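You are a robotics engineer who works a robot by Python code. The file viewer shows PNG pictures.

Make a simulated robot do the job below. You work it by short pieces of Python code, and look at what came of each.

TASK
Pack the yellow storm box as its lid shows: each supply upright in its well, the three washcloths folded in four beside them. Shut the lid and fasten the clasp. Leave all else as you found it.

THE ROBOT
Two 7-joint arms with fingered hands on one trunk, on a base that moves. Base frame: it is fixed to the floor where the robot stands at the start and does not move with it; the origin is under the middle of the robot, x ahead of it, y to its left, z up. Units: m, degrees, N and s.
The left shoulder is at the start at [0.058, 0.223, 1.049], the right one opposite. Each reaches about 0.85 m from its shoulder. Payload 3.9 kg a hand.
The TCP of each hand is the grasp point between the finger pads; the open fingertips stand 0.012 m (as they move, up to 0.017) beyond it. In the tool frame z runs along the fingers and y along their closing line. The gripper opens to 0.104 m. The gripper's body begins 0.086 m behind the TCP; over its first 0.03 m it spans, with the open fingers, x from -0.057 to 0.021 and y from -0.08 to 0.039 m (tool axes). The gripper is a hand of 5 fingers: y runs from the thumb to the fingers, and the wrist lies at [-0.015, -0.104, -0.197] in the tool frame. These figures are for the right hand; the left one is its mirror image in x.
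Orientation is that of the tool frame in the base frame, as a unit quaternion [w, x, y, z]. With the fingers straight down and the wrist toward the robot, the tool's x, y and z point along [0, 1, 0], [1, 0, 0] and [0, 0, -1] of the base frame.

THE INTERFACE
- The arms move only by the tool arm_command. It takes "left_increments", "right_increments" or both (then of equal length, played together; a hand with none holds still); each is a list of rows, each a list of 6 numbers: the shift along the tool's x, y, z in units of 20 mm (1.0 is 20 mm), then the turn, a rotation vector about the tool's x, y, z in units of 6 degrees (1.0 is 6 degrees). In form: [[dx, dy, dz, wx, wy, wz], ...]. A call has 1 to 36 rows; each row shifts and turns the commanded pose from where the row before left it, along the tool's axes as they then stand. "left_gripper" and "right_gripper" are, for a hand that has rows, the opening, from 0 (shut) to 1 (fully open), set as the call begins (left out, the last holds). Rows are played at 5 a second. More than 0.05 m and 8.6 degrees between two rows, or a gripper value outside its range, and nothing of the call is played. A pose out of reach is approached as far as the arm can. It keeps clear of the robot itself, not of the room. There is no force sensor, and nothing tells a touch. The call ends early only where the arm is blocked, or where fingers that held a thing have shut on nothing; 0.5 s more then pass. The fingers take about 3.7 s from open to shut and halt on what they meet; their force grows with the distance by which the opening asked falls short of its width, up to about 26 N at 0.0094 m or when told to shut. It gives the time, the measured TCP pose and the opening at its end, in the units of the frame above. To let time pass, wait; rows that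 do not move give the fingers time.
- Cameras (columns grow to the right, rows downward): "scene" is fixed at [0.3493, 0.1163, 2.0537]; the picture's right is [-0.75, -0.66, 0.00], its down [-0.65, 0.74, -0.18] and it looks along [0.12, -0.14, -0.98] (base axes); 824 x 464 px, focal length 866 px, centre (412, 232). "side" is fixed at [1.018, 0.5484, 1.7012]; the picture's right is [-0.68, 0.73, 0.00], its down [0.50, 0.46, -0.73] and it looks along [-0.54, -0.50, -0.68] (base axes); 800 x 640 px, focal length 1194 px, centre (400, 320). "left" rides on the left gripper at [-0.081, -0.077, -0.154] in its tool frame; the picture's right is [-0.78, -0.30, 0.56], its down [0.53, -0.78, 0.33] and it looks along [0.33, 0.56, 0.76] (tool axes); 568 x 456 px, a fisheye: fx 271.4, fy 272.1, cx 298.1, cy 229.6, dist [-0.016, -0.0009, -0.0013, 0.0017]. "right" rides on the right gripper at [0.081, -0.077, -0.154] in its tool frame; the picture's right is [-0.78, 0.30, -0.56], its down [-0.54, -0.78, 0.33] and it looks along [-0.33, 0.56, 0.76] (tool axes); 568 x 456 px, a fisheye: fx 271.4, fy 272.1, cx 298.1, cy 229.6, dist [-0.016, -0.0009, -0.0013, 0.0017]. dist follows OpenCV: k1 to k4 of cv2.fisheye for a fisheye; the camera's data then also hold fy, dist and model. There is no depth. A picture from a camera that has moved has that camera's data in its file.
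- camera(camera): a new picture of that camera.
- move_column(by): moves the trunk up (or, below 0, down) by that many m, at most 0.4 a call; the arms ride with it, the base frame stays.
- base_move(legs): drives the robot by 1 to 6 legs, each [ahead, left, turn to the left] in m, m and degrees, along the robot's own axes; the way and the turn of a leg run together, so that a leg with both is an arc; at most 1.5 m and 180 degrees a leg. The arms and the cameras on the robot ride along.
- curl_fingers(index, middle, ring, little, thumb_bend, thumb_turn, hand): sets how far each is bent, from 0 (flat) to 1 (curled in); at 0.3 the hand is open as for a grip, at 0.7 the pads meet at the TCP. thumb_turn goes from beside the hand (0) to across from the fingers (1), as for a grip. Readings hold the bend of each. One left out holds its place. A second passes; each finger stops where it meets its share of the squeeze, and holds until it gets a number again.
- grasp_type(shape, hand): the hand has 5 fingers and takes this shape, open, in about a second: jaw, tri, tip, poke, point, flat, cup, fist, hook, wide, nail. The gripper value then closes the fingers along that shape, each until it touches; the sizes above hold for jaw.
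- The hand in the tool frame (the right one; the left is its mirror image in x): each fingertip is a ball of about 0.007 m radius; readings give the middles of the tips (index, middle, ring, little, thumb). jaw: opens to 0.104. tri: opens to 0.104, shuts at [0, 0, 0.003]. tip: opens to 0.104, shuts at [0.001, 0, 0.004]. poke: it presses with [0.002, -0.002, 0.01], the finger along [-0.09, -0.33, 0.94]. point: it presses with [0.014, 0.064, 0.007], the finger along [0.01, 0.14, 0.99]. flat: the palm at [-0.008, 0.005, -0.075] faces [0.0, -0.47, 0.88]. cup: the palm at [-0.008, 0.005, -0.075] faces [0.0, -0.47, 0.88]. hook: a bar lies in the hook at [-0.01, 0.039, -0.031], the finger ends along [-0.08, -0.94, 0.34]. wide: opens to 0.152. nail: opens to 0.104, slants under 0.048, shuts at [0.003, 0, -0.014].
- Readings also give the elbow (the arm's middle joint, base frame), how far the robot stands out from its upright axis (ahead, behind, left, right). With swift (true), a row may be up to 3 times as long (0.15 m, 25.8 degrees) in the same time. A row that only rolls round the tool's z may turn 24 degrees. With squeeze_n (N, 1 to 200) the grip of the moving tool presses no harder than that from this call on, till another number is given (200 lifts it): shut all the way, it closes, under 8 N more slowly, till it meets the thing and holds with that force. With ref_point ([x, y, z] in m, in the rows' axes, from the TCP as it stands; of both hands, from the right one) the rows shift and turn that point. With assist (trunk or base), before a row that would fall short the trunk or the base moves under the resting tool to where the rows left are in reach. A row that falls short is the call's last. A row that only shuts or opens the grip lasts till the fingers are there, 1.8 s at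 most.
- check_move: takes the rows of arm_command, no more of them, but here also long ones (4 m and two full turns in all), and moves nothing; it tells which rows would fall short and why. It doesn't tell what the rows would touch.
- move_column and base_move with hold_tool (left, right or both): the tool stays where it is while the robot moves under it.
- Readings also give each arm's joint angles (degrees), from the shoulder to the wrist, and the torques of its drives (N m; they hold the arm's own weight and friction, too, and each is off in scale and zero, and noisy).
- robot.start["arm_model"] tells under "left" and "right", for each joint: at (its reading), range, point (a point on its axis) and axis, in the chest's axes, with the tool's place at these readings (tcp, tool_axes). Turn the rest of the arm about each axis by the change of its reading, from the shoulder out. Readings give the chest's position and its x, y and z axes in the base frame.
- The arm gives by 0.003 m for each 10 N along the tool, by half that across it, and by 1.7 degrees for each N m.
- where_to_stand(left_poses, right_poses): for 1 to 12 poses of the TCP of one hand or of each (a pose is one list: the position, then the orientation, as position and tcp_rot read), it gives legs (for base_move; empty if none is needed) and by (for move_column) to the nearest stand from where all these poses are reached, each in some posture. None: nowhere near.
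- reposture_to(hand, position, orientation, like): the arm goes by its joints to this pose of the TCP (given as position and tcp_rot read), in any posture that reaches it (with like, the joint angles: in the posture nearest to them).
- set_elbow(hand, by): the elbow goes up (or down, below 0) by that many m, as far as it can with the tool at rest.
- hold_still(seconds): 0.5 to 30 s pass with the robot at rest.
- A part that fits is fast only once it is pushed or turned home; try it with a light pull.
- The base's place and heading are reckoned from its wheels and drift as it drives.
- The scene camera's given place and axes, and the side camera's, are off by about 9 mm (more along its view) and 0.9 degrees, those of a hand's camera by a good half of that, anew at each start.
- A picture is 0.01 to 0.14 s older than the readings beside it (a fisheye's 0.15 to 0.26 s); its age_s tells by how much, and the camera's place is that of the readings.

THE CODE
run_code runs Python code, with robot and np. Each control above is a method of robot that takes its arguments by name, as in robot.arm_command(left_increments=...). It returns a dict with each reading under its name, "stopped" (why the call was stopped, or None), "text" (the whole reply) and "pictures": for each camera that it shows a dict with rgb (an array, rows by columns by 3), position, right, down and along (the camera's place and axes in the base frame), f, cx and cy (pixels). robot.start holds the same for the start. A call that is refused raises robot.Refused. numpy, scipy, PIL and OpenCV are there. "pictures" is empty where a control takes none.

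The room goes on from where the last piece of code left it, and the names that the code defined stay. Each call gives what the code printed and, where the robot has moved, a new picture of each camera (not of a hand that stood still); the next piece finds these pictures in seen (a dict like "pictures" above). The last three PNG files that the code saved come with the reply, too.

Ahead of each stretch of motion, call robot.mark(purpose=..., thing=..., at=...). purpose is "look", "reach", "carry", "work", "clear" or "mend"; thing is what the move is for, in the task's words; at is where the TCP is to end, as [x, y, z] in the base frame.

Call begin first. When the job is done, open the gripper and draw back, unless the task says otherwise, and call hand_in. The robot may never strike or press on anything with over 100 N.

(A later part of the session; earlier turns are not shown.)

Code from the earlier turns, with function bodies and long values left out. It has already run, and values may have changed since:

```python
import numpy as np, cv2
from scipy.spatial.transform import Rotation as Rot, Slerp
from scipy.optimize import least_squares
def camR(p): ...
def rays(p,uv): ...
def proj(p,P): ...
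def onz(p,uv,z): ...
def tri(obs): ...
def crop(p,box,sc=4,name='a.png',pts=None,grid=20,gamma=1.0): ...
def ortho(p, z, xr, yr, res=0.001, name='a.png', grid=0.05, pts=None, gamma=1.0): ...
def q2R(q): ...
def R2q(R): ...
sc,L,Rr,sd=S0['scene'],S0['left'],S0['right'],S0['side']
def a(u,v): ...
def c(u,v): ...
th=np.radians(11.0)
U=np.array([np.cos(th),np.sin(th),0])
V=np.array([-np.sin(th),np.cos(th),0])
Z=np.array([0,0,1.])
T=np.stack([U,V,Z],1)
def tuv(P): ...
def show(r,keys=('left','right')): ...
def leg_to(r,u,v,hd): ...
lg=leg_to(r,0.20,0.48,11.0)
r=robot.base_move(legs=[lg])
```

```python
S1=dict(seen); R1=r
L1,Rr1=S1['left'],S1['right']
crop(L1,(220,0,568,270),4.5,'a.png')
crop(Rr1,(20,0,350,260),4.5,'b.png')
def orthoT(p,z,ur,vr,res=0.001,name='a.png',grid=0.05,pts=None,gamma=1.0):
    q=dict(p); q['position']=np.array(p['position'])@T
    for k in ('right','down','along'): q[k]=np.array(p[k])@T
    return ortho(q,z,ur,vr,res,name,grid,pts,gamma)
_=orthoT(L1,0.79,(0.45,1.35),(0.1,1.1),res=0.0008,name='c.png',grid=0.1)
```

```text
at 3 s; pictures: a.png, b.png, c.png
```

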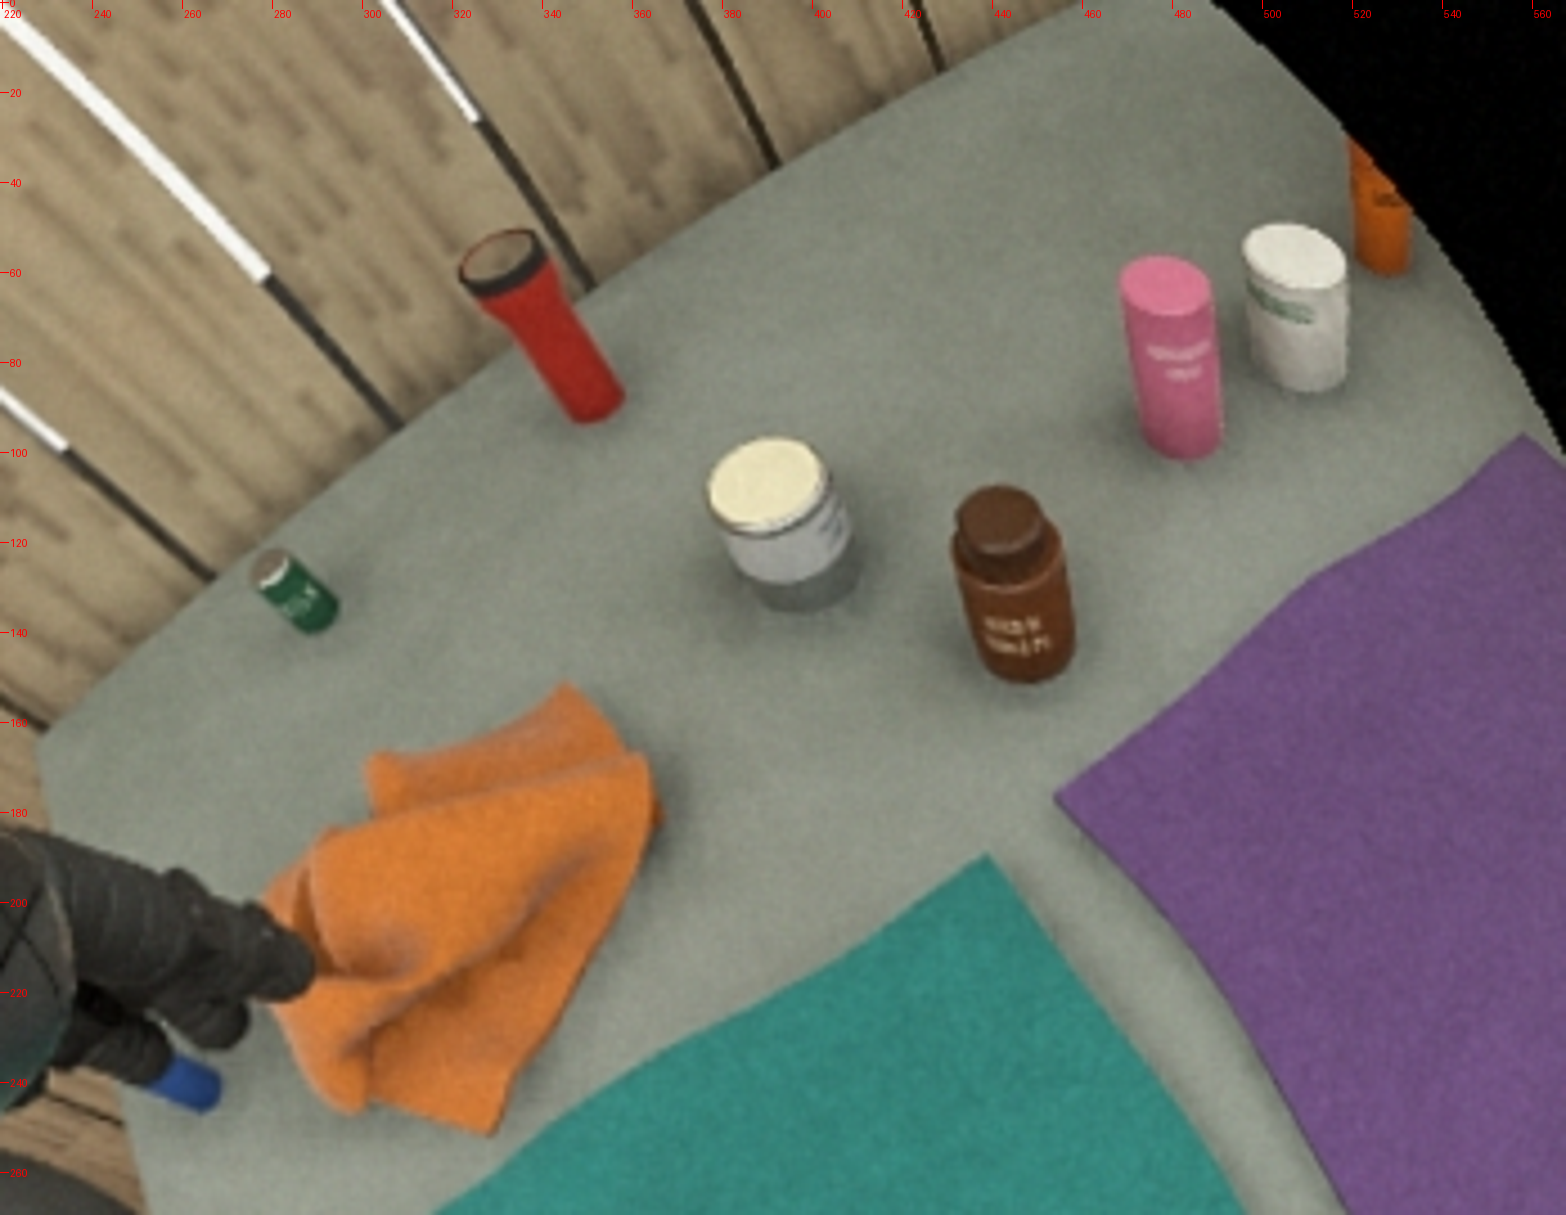

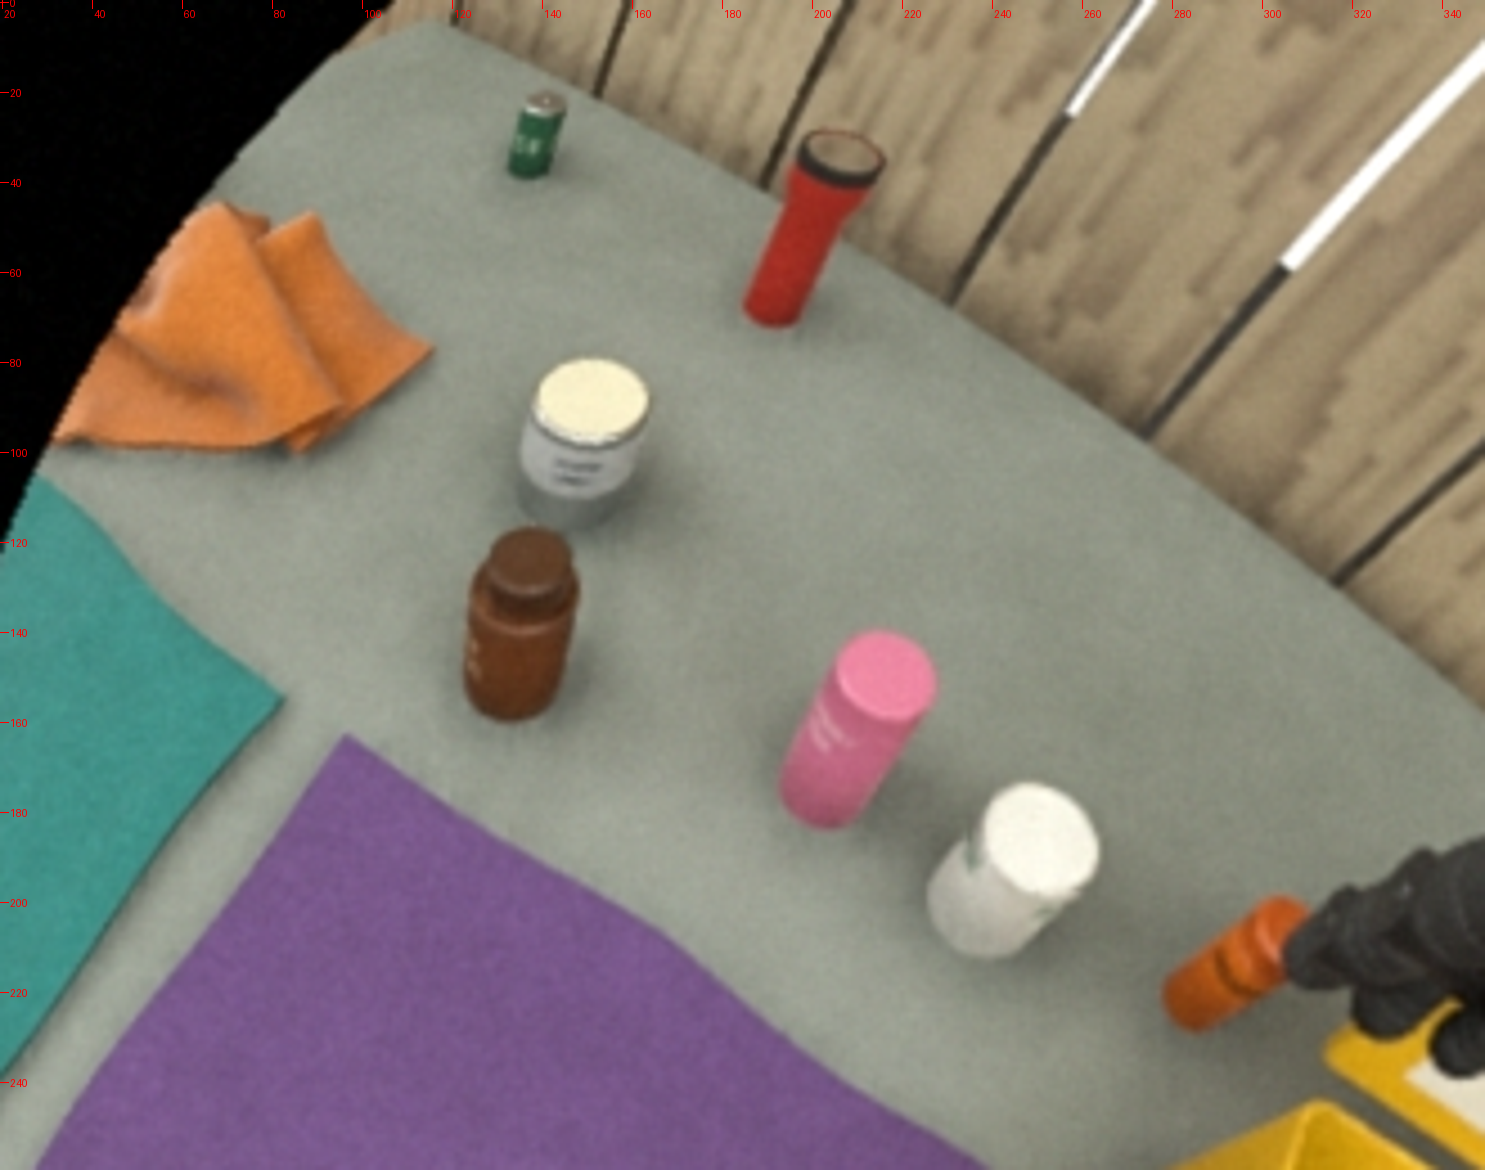

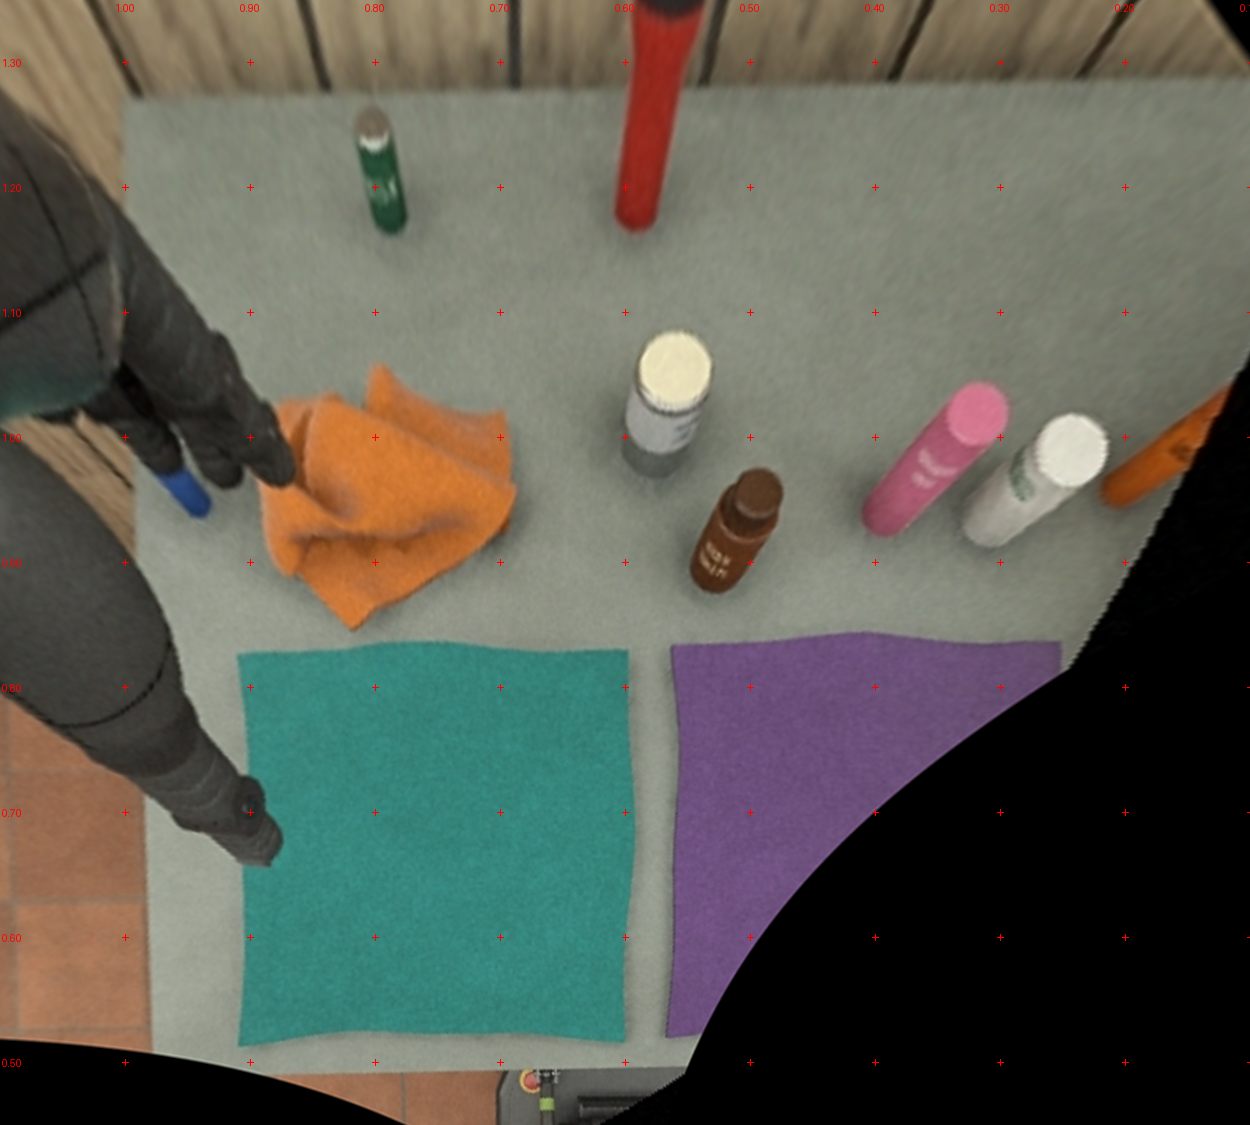

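```python
def pa(u,v): return (220+u/4.5-.5,v/4.5-.5)
def pb(u,v): return (20+u/4.5-.5,v/4.5-.5)
P1={'light top':((502,260),(841,153)),'cell top':((271,567),(546,102)),'candle top':((767,482),(592,398)),
'tablet top':((999,520),(531,560)),'repel top':((1166,285),(885,675)),'bandage top':((1294,256),(1041,840)),
'teal far right':((989,853),(287,698)),'purple far left':((1054,797),(345,733)),'orange a':((567,682),(435,349)),'orange b':((368,757),(316,212)),
'orange c':((491,1135),(50,438)),'orange d':((644,757),(343,405)),'orange e':((330,830),(222,203)),'orange f':((330,975),(120,330)),'table corner':((37,738),(432,17))}
for k,(p,q) in P1.items():
    P,e=tri([(L1,pa(*p)),(Rr1,pb(*q))]); print(k,tuv(P),e)
kin=r'''
AM=robot.start['arm_model']
def fk_chest(h,q,full=False):
    m=AM[h]; R=np.eye(3); t=np.zeros(3); pts=[]; axs=[]
    for i in range(7):
        ax=np.array(m['axis'][i],float); ax/=np.linalg.norm(ax); p=np.array(m['point'][i])
        pts.append(R@p+t); axs.append(R@ax)
        Ri=Rot.from_rotvec(ax*np.radians(q[i]-m['at'][i])).as_matrix()
        t=t+R@(p-Ri@p); R=R@Ri
    A=np.array(m['tool_axes']).T; u,_,vt=np.linalg.svd(A); A=u@vt
    P=R@np.array(m['tcp'])+t
    return (P,R@A,np.array(pts),np.array(axs)) if full else (P,R@A)
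def chest_of(r):
    A=np.array(r['chest axes']).T; u,_,vt=np.linalg.svd(A)
    return np.array(r['chest position']),u@vt
def ik(h,P,R,ch,q0,it=80,w=0.02):
    c,A=ch; Pc=A.T@(P-c); Rc=A.T@R
    lim=np.array(AM[h]['range']); q=np.array(q0,float)
    for k in range(it):
        p,Rt,pts,axs=fk_chest(h,q,True)
        e=np.r_[Pc-p,0.2*Rot.from_matrix(Rc@Rt.T).as_rotvec()]
        if np.linalg.norm(e)<2e-4: break
        J=np.vstack([np.cross(axs,p-pts).T,0.2*axs.T])
        act=np.ones(7)
        for _ in range(3):
            Ja=J*act; dq=Ja.T@np.linalg.solve(Ja@Ja.T+w*w*np.eye(6),e)
            bad=((q<=lim[:,0]+3)&(dq<0))|((q>=lim[:,1]-3)&(dq>0))
            if not bad.any(): break
            act[bad]=0
        n=np.abs(dq).max(); dq*=min(1,0.25/max(n,1e-9))
        q=np.clip(q+np.degrees(dq),lim[:,0]+3,lim[:,1]-3)
    return q,np.linalg.norm(e)
'''
open('kin.py','w').write(kin); exec(kin)
for h in ('left','right'):
    c_,A_=chest_of(r); p,Rt,pts,axs=fk_chest(h,r[h+'_joint angles'],True)
    print(h,A_@p+c_,r[h+'_position']); print(tuv(pts@A_.T+c_))
# orientation helper (table frame): yaw = heading of tool y from +u ; tilt about tool y (+ = index side up), pitch about tool x (+ = fingers point forward)
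def ori(yaw=0,tilt=0,pitch=0,h='right'):
    R0=np.array([[0,1,0],[1,0,0],[0,0,-1.]]).T
    s=1 if h=='right' else -1
    return T@Rot.from_euler('z',yaw,degrees=True).as_matrix()@R0@Rot.from_euler('y',s*tilt,degrees=True).as_matrix()@Rot.from_euler('x',-pitch,degrees=True).as_matrix()
print(T.T@ori(0,30,0), T.T@ori(0,0,30))
def W(u,v,z): return u*U+v*V+z*Z
def pose(P,R): return list(map(float,P))+R2q(R)
for nm,ps in {'light down':[pose(W(1.18,0.59,0.885),ori(0))],'cell down':[pose(W(1.175,0.787,0.835),ori(0))],
  'cell tilt30':[pose(W(1.175,0.787,0.835),ori(-45,30,0,'left'))]}.items():
    w=robot.where_to_stand(left_poses=ps); print(nm,w['text'])
```

```text
light top [1.1582 0.5941 0.9092] [0.0013 0.0013]
cell top [1.1516 0.7823 0.8511] [0.0015 0.0015]
candle top [0.9803 0.5796 0.858 ] [0.0014 0.0014]
tablet top [0.8878 0.5314 0.8719] [0.0013 0.0013]
repel top [0.9284 0.3991 0.8813] [0.002 0.002]
bandage top [0.9277 0.316  0.8566] [0.0025 0.0025]
teal far right [0.8209 0.5999 0.8039] [0.0019 0.0019]
purple far left [0.8232 0.5676 0.8061] [0.0019 0.0019]
orange a [1.0027 0.6958 0.8052] [0.0024 0.0024]
orange b [0.9858 0.7785 0.8579] [0.0013 0.0013]
orange c [0.8422 0.8158 0.7992] [0.001 0.001]
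orange d [0.932  0.6866 0.8217] [0.0005 0.0005]
orange e [0.9417 0.7977 0.8803] [0.0019 0.0019]
orange f [0.9117 0.8367 0.8247] [0.0158 0.0158]
table corner [1.2366 0.9805 0.8103] [0.003 0.003]
left [0.5415 0.8797 1.0447] [0.5433, 0.8801, 1.0466]
[[0.2637 0.6316 1.0492]
 [0.2636 0.7011 1.0492]
 [0.3116 0.7866 1.0554]
 [0.4375 0.9775 1.0813]
 [0.4975 0.9216 1.1363]
 [0.595  0.7745 1.2419]
 [0.628  0.7747 1.198 ]]
right [0.6506 0.4131 1.0625] [0.652, 0.4141, 1.0643]
[[0.2643 0.3245 1.0489]
 [0.2644 0.255  1.0488]
 [0.3281 0.1824 1.068 ]
 [0.4878 0.0261 1.1229]
 [0.5386 0.0957 1.1714]
 [0.6132 0.2657 1.2598]
 [0.6463 0.2659 1.2158]]
[[-0.     1.     0.   ]
 [ 0.866  0.     0.5  ]
 [ 0.5    0.    -0.866]] [[ 0.     0.866  0.5  ]
 [ 1.     0.     0.   ]
 [ 0.     0.5   -0.866]]
light down legs: [[0.15, 0.0, 0.0], [0.0, 0.0, -60.0]]
by: 0.1
cell down legs: [[0.15, 0.15, 0.0], [0.0, 0.0, -30.0]]
by: 0.0
cell tilt30 legs: [[0.675, 0.675, 0.0]]
by: 0.0
at 3 s; pictures: scene, side
```

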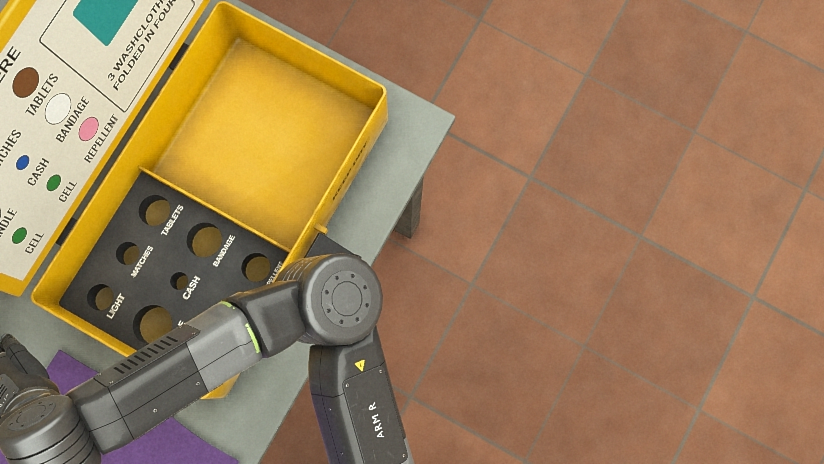

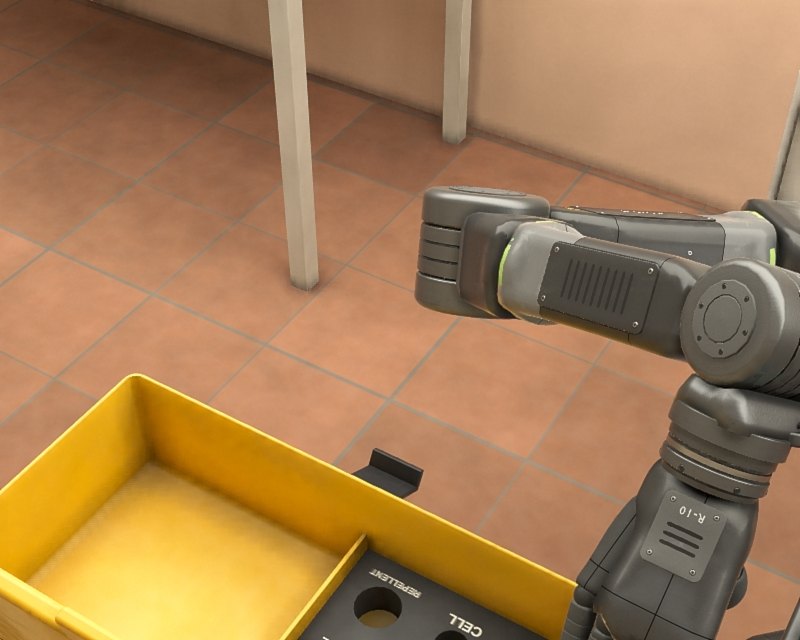

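```python
crop(sd,(420,0,800,560),2.4,'a.png',gamma=0.6)
def sym(pr,pl):
    f=lambda x: np.r_[proj(sd,[x[0],-x[1],x[2]])[0]-pr,proj(sd,[x[0],x[1],x[2]])[0]-pl]
    s_=least_squares(f,[0.1,0.1,1.0]); return s_.x,s_.fun
print(sym((560,58),(677,113)))
print(sym((476,497),(662,612)))
crop(S1['left'],(460,340,568,456),8,'b.png',gamma=0.6)
```

```text
(array([0.1113, 0.0719, 1.061 ]), array([-0.5849,  1.3177,  0.5508, -1.2408]))
(array([0.0702, 0.1655, 0.2434]), array([ 3.7331, -5.3337, -3.4002,  4.8581]))
at 3 s; pictures: a.png, b.png
```

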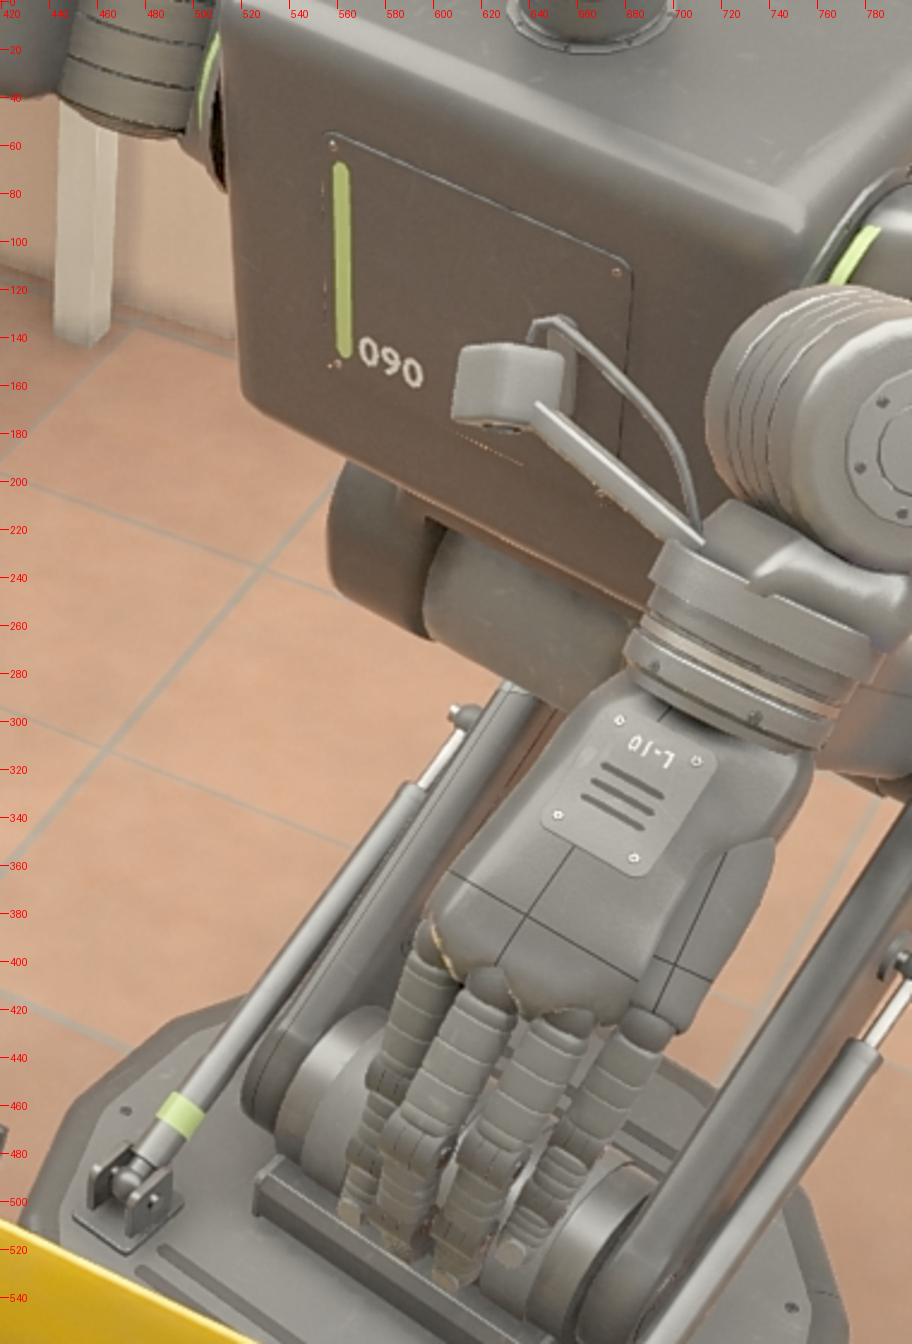

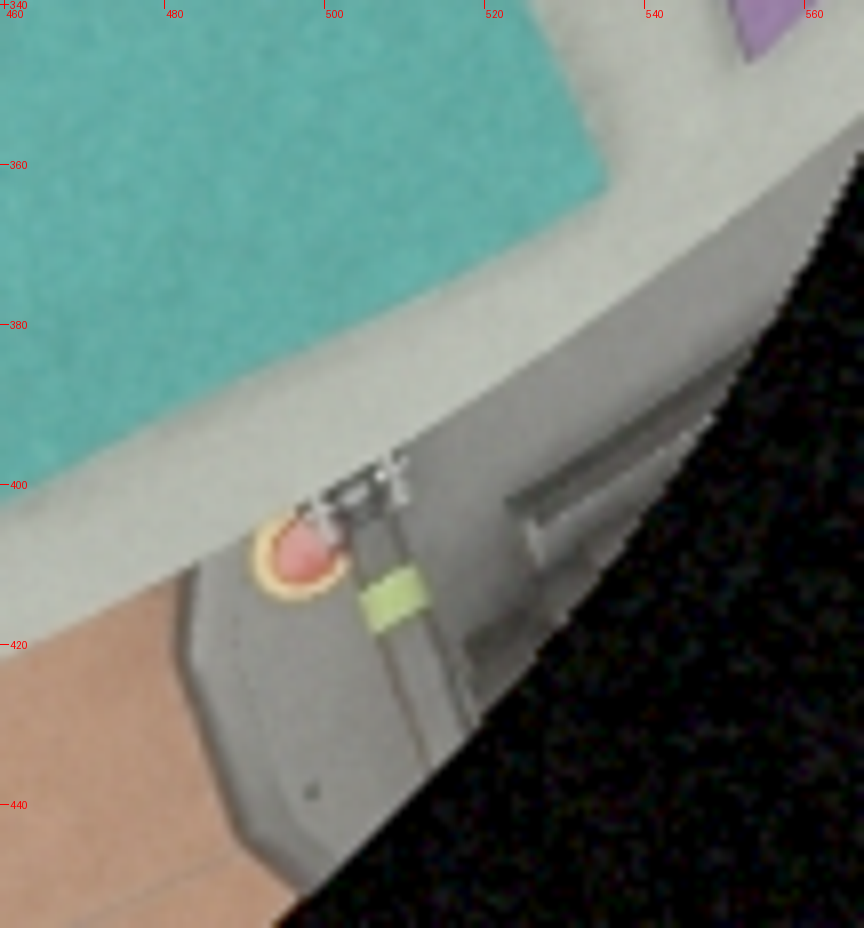

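```python
_=orthoT(sc,0.840,(0.54,0.92),(-0.10,0.26),res=0.0003,name='a.png',grid=0.02,gamma=0.55)
_=orthoT(sc,0.922,(0.48,0.94),(-0.32,0.26),res=0.0004,name='b.png',grid=0.05)
def chest_at(u,v,hd,dz=0):
    Rz=T@Rot.from_euler('z',hd,degrees=True).as_matrix()
    return W(u,v,0)+Rz@np.array([0.0202,0,1.058+dz]), Rz@Rot.from_euler('y',9.82,degrees=True).as_matrix()
items={'matches':(0.945,0.215,0.87),'bandage':(0.928,0.316,0.85),'repel':(0.928,0.399,0.875),'tablets':(0.888,0.531,0.86),'candle':(0.980,0.58,0.85),'light':(1.158,0.594,0.90),'cell':(1.152,0.782,0.845),'cash':(0.935,0.935,0.86),'cell2':(0.94,0.8,0.845)}
wells={'w_cellL':(0.635,0.155,0.86),'w_cellM':(0.635,0.088,0.86),'w_repel':(0.635,0.02,0.88),'w_light':(0.805,0.155,0.9),'w_tabl':(0.805,0.02,0.87)}
def yaws(h,P,ch,tilt=0):
    ok=[]
    for sgn in (1,-1):
        q=np.array(AM[h]['at'])
        for y in (range(0,151,15) if sgn>0 else range(-15,-151,-15)):
            q2,e=ik(h,W(*P),ori(y,tilt,0,h),ch,q,it=40)
            if e<1e-3: ok.append(y); q=q2
    return sorted(ok)
import time
for st in [(0.38,0.42,-15),(0.39,0.45,0)]:
    ch=chest_at(*st); print(st)
    for k,P in {**items,**wells}.items():
        o={h:yaws(h,P,ch) for h in ('left','right')}
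        print('  ',k,{h:((v[0],v[-1],len(v)) if v else None) for h,v in o.items()})
```

```text
(0.38, 0.42, -15)
   matches {'left': (-120, 45, 12), 'right': (-120, 30, 11)}
   bandage {'left': (-150, 105, 18), 'right': (-105, 30, 10)}
   repel {'left': (-150, 105, 18), 'right': (-60, 45, 8)}
   tablets {'left': (-150, 90, 17), 'right': (0, 45, 4)}
   candle {'left': (-150, 120, 19), 'right': None}
   light {'left': (-60, 60, 9), 'right': None}
   cell {'left': (-30, 75, 8), 'right': None}
   cash {'left': (-90, 150, 17), 'right': None}
   cell2 {'left': (-150, 150, 21), 'right': None}
   w_cellL {'left': (-150, -30, 9), 'right': (-150, -90, 5)}
   w_cellM {'left': (-150, -45, 8), 'right': (-150, -105, 4)}
   w_repel {'left': None, 'right': (-150, 30, 6)}
   w_light {'left': (-150, 30, 13), 'right': (-150, 30, 13)}
   w_tabl {'left': (-90, -60, 3), 'right': (-150, 15, 12)}
(0.39, 0.45, 0)
   matches {'left': (-75, -15, 5), 'right': (-150, 30, 13)}
   bandage {'left': (-120, 45, 12), 'right': (-150, 45, 14)}
   repel {'left': (-150, 90, 17), 'right': (-135, 45, 13)}
   tablets {'left': (-150, 120, 19), 'right': (-75, 60, 10)}
   candle {'left': (-135, 135, 19), 'right': (-30, 45, 6)}
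   light {'left': (-30, 30, 5), 'right': None}
   cell {'left': (-15, 45, 5), 'right': None}
   cash {'left': (-90, 150, 17), 'right': None}
   cell2 {'left': (-150, 150, 21), 'right': None}
   w_cellL {'left': (-105, -90, 2), 'right': (-150, 150, 3)}
   w_cellM {'left': None, 'right': (-150, -135, 2)}
   w_repel {'left': None, 'right': (135, 150, 2)}
   w_light {'left': (-90, -45, 4), 'right': (-150, 30, 13)}
   w_tabl {'left': None, 'right': (-150, 75, 14)}
at 3 s; pictures: a.png, b.png
```

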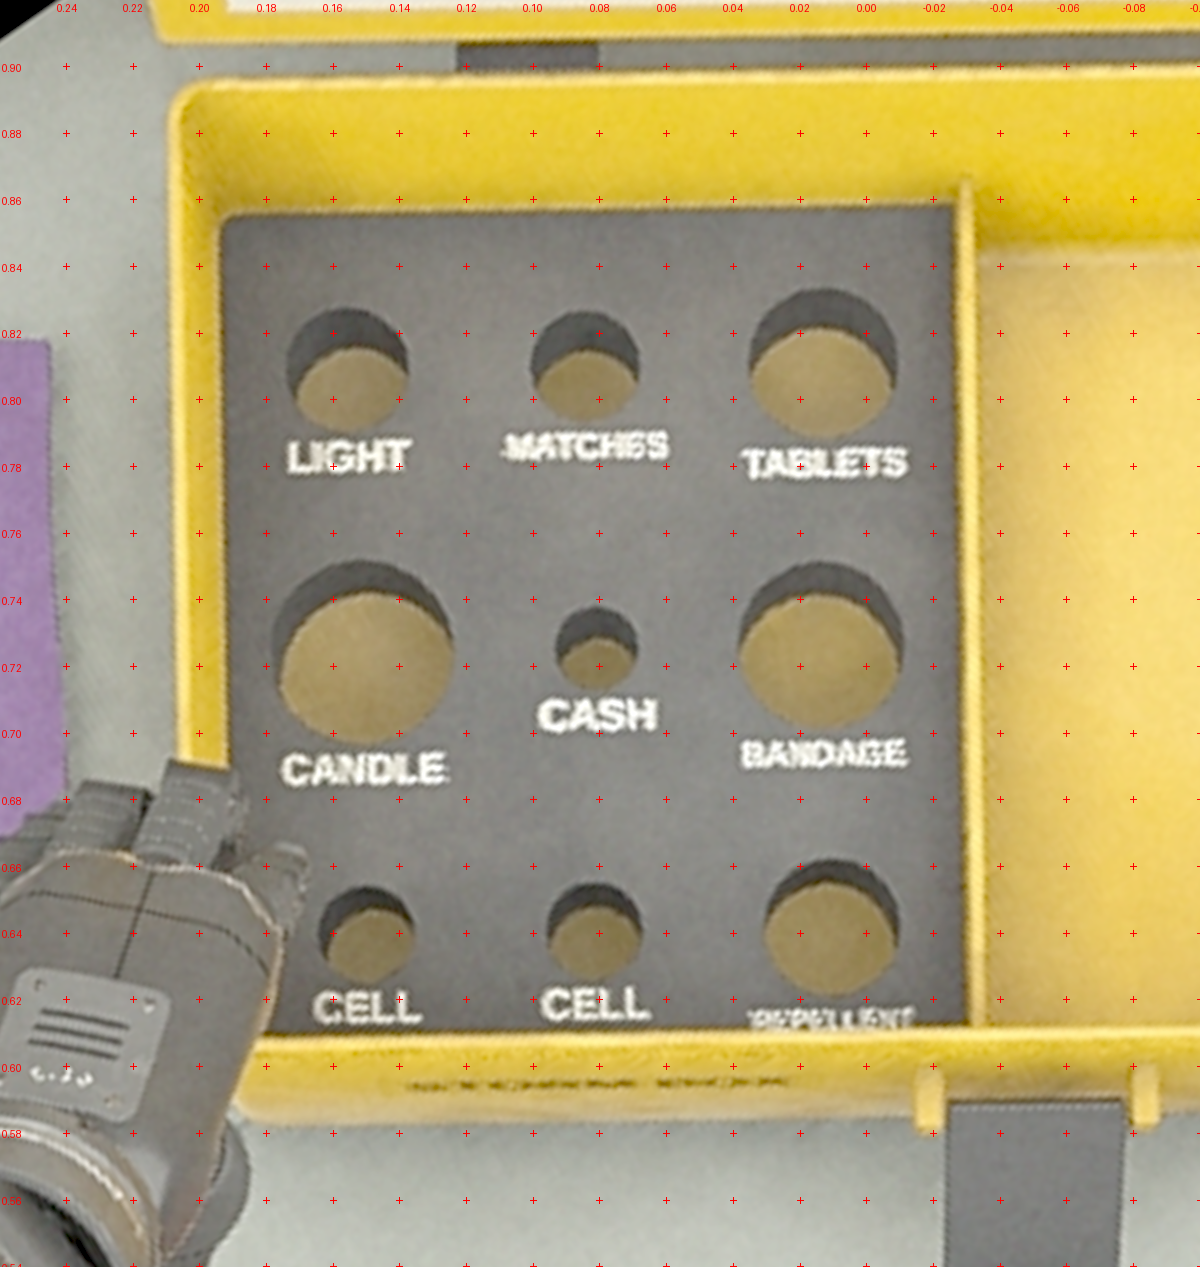

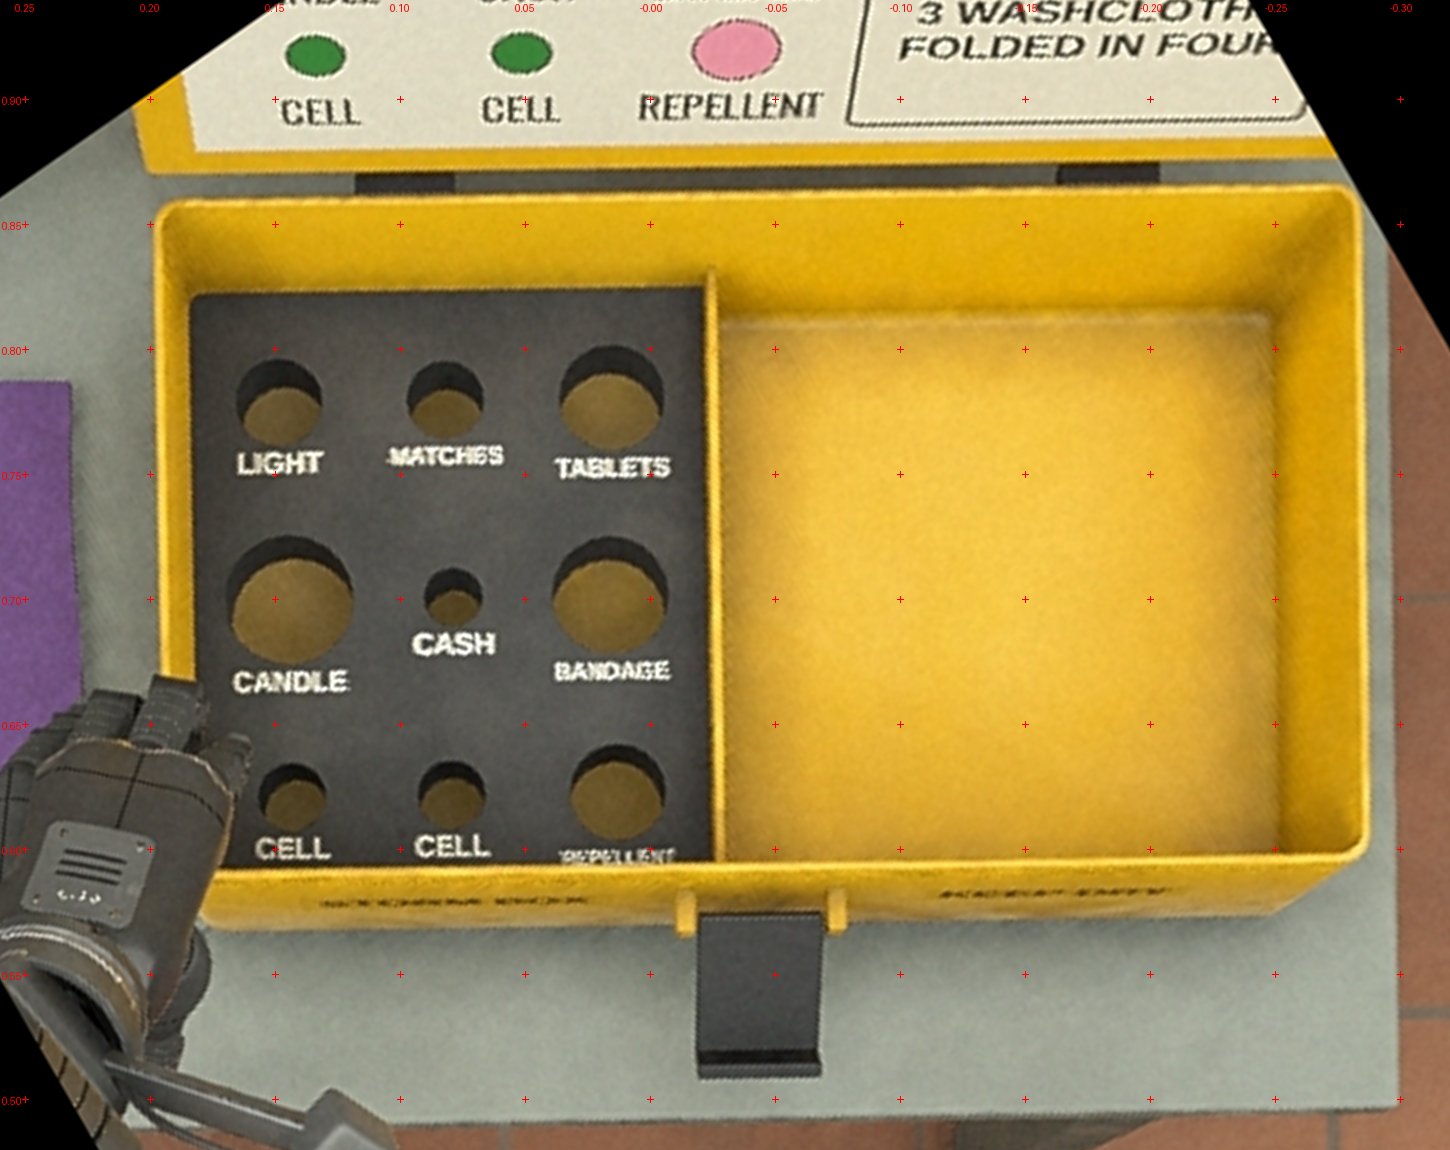

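```python
items={'matches':(0.945,0.215,0.87),'bandage':(0.928,0.316,0.85),'repel':(0.928,0.399,0.875),'tablets':(0.888,0.531,0.86),'candle':(0.980,0.58,0.85),'light':(1.158,0.594,0.90),'cell':(1.152,0.782,0.845),'cash':(0.935,0.935,0.86)}
wells={'w_cellL':(0.635,0.155,0.86),'w_cellM':(0.635,0.086,0.86),'w_cash':(0.72,0.086,0.87),'w_candle':(0.72,0.155,0.86),'w_light':(0.805,0.16,0.91),
 'w_repel':(0.635,0.015,0.88),'w_band':(0.72,0.018,0.86),'w_tabl':(0.805,0.018,0.87),'w_match':(0.805,0.088,0.87)}
HAND={'matches':'right','bandage':'right','repel':'right','tablets':'right','w_repel':'right','w_band':'right','w_tabl':'right','w_match':'right'}
for st in [(0.35,0.45,-25),(0.34,0.48,-30)]:
    ch=chest_at(*st); print(st)
    for k,P in {**items,**wells}.items():
        h=HAND.get(k,'left')
        print('  ',k,h,yaws(h,P,ch), 'high',(lambda v:(v[0],v[-1],len(v)) if v else None)(yaws(h,(P[0],P[1],1.01),ch)))
```

```text
(0.35, 0.45, -25)
   matches right [-75, -60, -45, -30, -15, 0, 15] high (-75, 15, 7)
   bandage right [-60, -45, -30, -15, 0, 15, 30] high (-45, 15, 5)
   repel right [-30, -15, 0, 15, 30] high (-15, 30, 4)
   tablets right [30, 45] high None
   candle left [-150, -135, -120, -105, -90, -75, -60, -45, -30, -15, 0, 15, 30, 45, 60, 75, 90, 105, 120] high (-135, 90, 16)
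   light left [-60, -45, -30, -15, 0, 15, 30, 45, 60] high (-45, 60, 8)
   cell left [-30, -15, 0, 15, 30, 45, 60, 75] high (-15, 60, 6)
   cash left [-105, -90, -75, -60, -45, -30, -15, 0, 15, 30, 45, 60, 75, 90, 105, 120, 135] high (-75, 150, 16)
   w_cellL left [-150, -135, -120, -105, -90, -75, -60, -45, -30, -15, 0, 15] high (-150, 15, 12)
   w_cellM left [-150, -135, -120, -105, -90, -75, -60, -45, -30] high (-150, -30, 9)
   w_cash left [-150, -135, -120, -105, -90, -75, -60, -45, -30, -15, 0] high (-150, 0, 11)
   w_candle left [-150, -135, -120, -105, -90, -75, -60, -45, -30, -15, 0, 15, 30] high (-150, 30, 13)
   w_light left [-150, -135, -120, -105, -90, -75, -60, -45, -30, -15, 0, 15, 30, 45] high (-150, 30, 13)
   w_repel right [-150, -135, -120, -105, -90, -75, -60, -45, -30, -15, 0] high (-150, 150, 12)
   w_band right [-150, -135, -120, -105, -90, -75, -60, -45, -30, -15, 0] high (-150, 0, 11)
   w_tabl right [-150, -135, -120, -105, -90, -75, -60, -45, -30, -15, 0] high (-135, 0, 10)
   w_match right [-150, -135, -120, -105, -90, -75, -60, -45, -30, -15, 0, 15] high (-135, 15, 11)
(0.34, 0.48, -30)
   matches right [-60, -45, -30, -15, 0] high (-60, 0, 5)
   bandage right [-45, -30, -15, 0, 15] high (-45, 15, 5)
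   repel right [-15, 0, 15] high (-15, 15, 3)
   tablets right [] high None
   candle left [-150, -135, -120, -105, -90, -75, -60, -45, -30, -15, 0, 15, 30, 45, 60, 75, 90, 105, 120] high (-135, 90, 16)
   light left [-60, -45, -30, -15, 0, 15, 30, 45, 60] high (-45, 60, 8)
   cell left [-45, -30, -15, 0, 15, 30, 45, 60, 75] high (-30, 75, 8)
   cash left [-105, -90, -75, -60, -45, -30, -15, 0, 15, 30, 45, 60, 75, 90, 105, 120, 135, 150] high (-90, 150, 17)
   w_cellL left [-150, -135, -120, -105, -90, -75, -60, -45, -30, -15, 0, 15] high (-150, 15, 12)
   w_cellM left [-150, -135, -120, -105, -90, -75, -60, -45, -30, -15] high (-150, -15, 10)
   w_cash left [-150, -135, -120, -105, -90, -75, -60, -45, -30, -15, 0] high (-150, 0, 11)
   w_candle left [-150, -135, -120, -105, -90, -75, -60, -45, -30, -15, 0, 15, 30, 45] high (-150, 30, 13)
   w_light left [-150, -135, -120, -105, -90, -75, -60, -45, -30, -15, 0, 15, 30, 45] high (-150, 30, 13)
   w_repel right [-150, -135, -120, -105, -90, -75, -60, -45, -30, -15, 0] high (-150, 0, 11)
   w_band right [-150, -135, -120, -105, -90, -75, -60, -45, -30, -15, 0] high (-150, 0, 11)
   w_tabl right [-135, -120, -105, -90, -75, -60, -45, -30, -15, 0] high (-120, 0, 9)
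   w_match right [-150, -135, -120, -105, -90, -75, -60, -45, -30, -15, 0] high (-120, 0, 9)
at 3 s; pictures: none, as the robot has not moved
```

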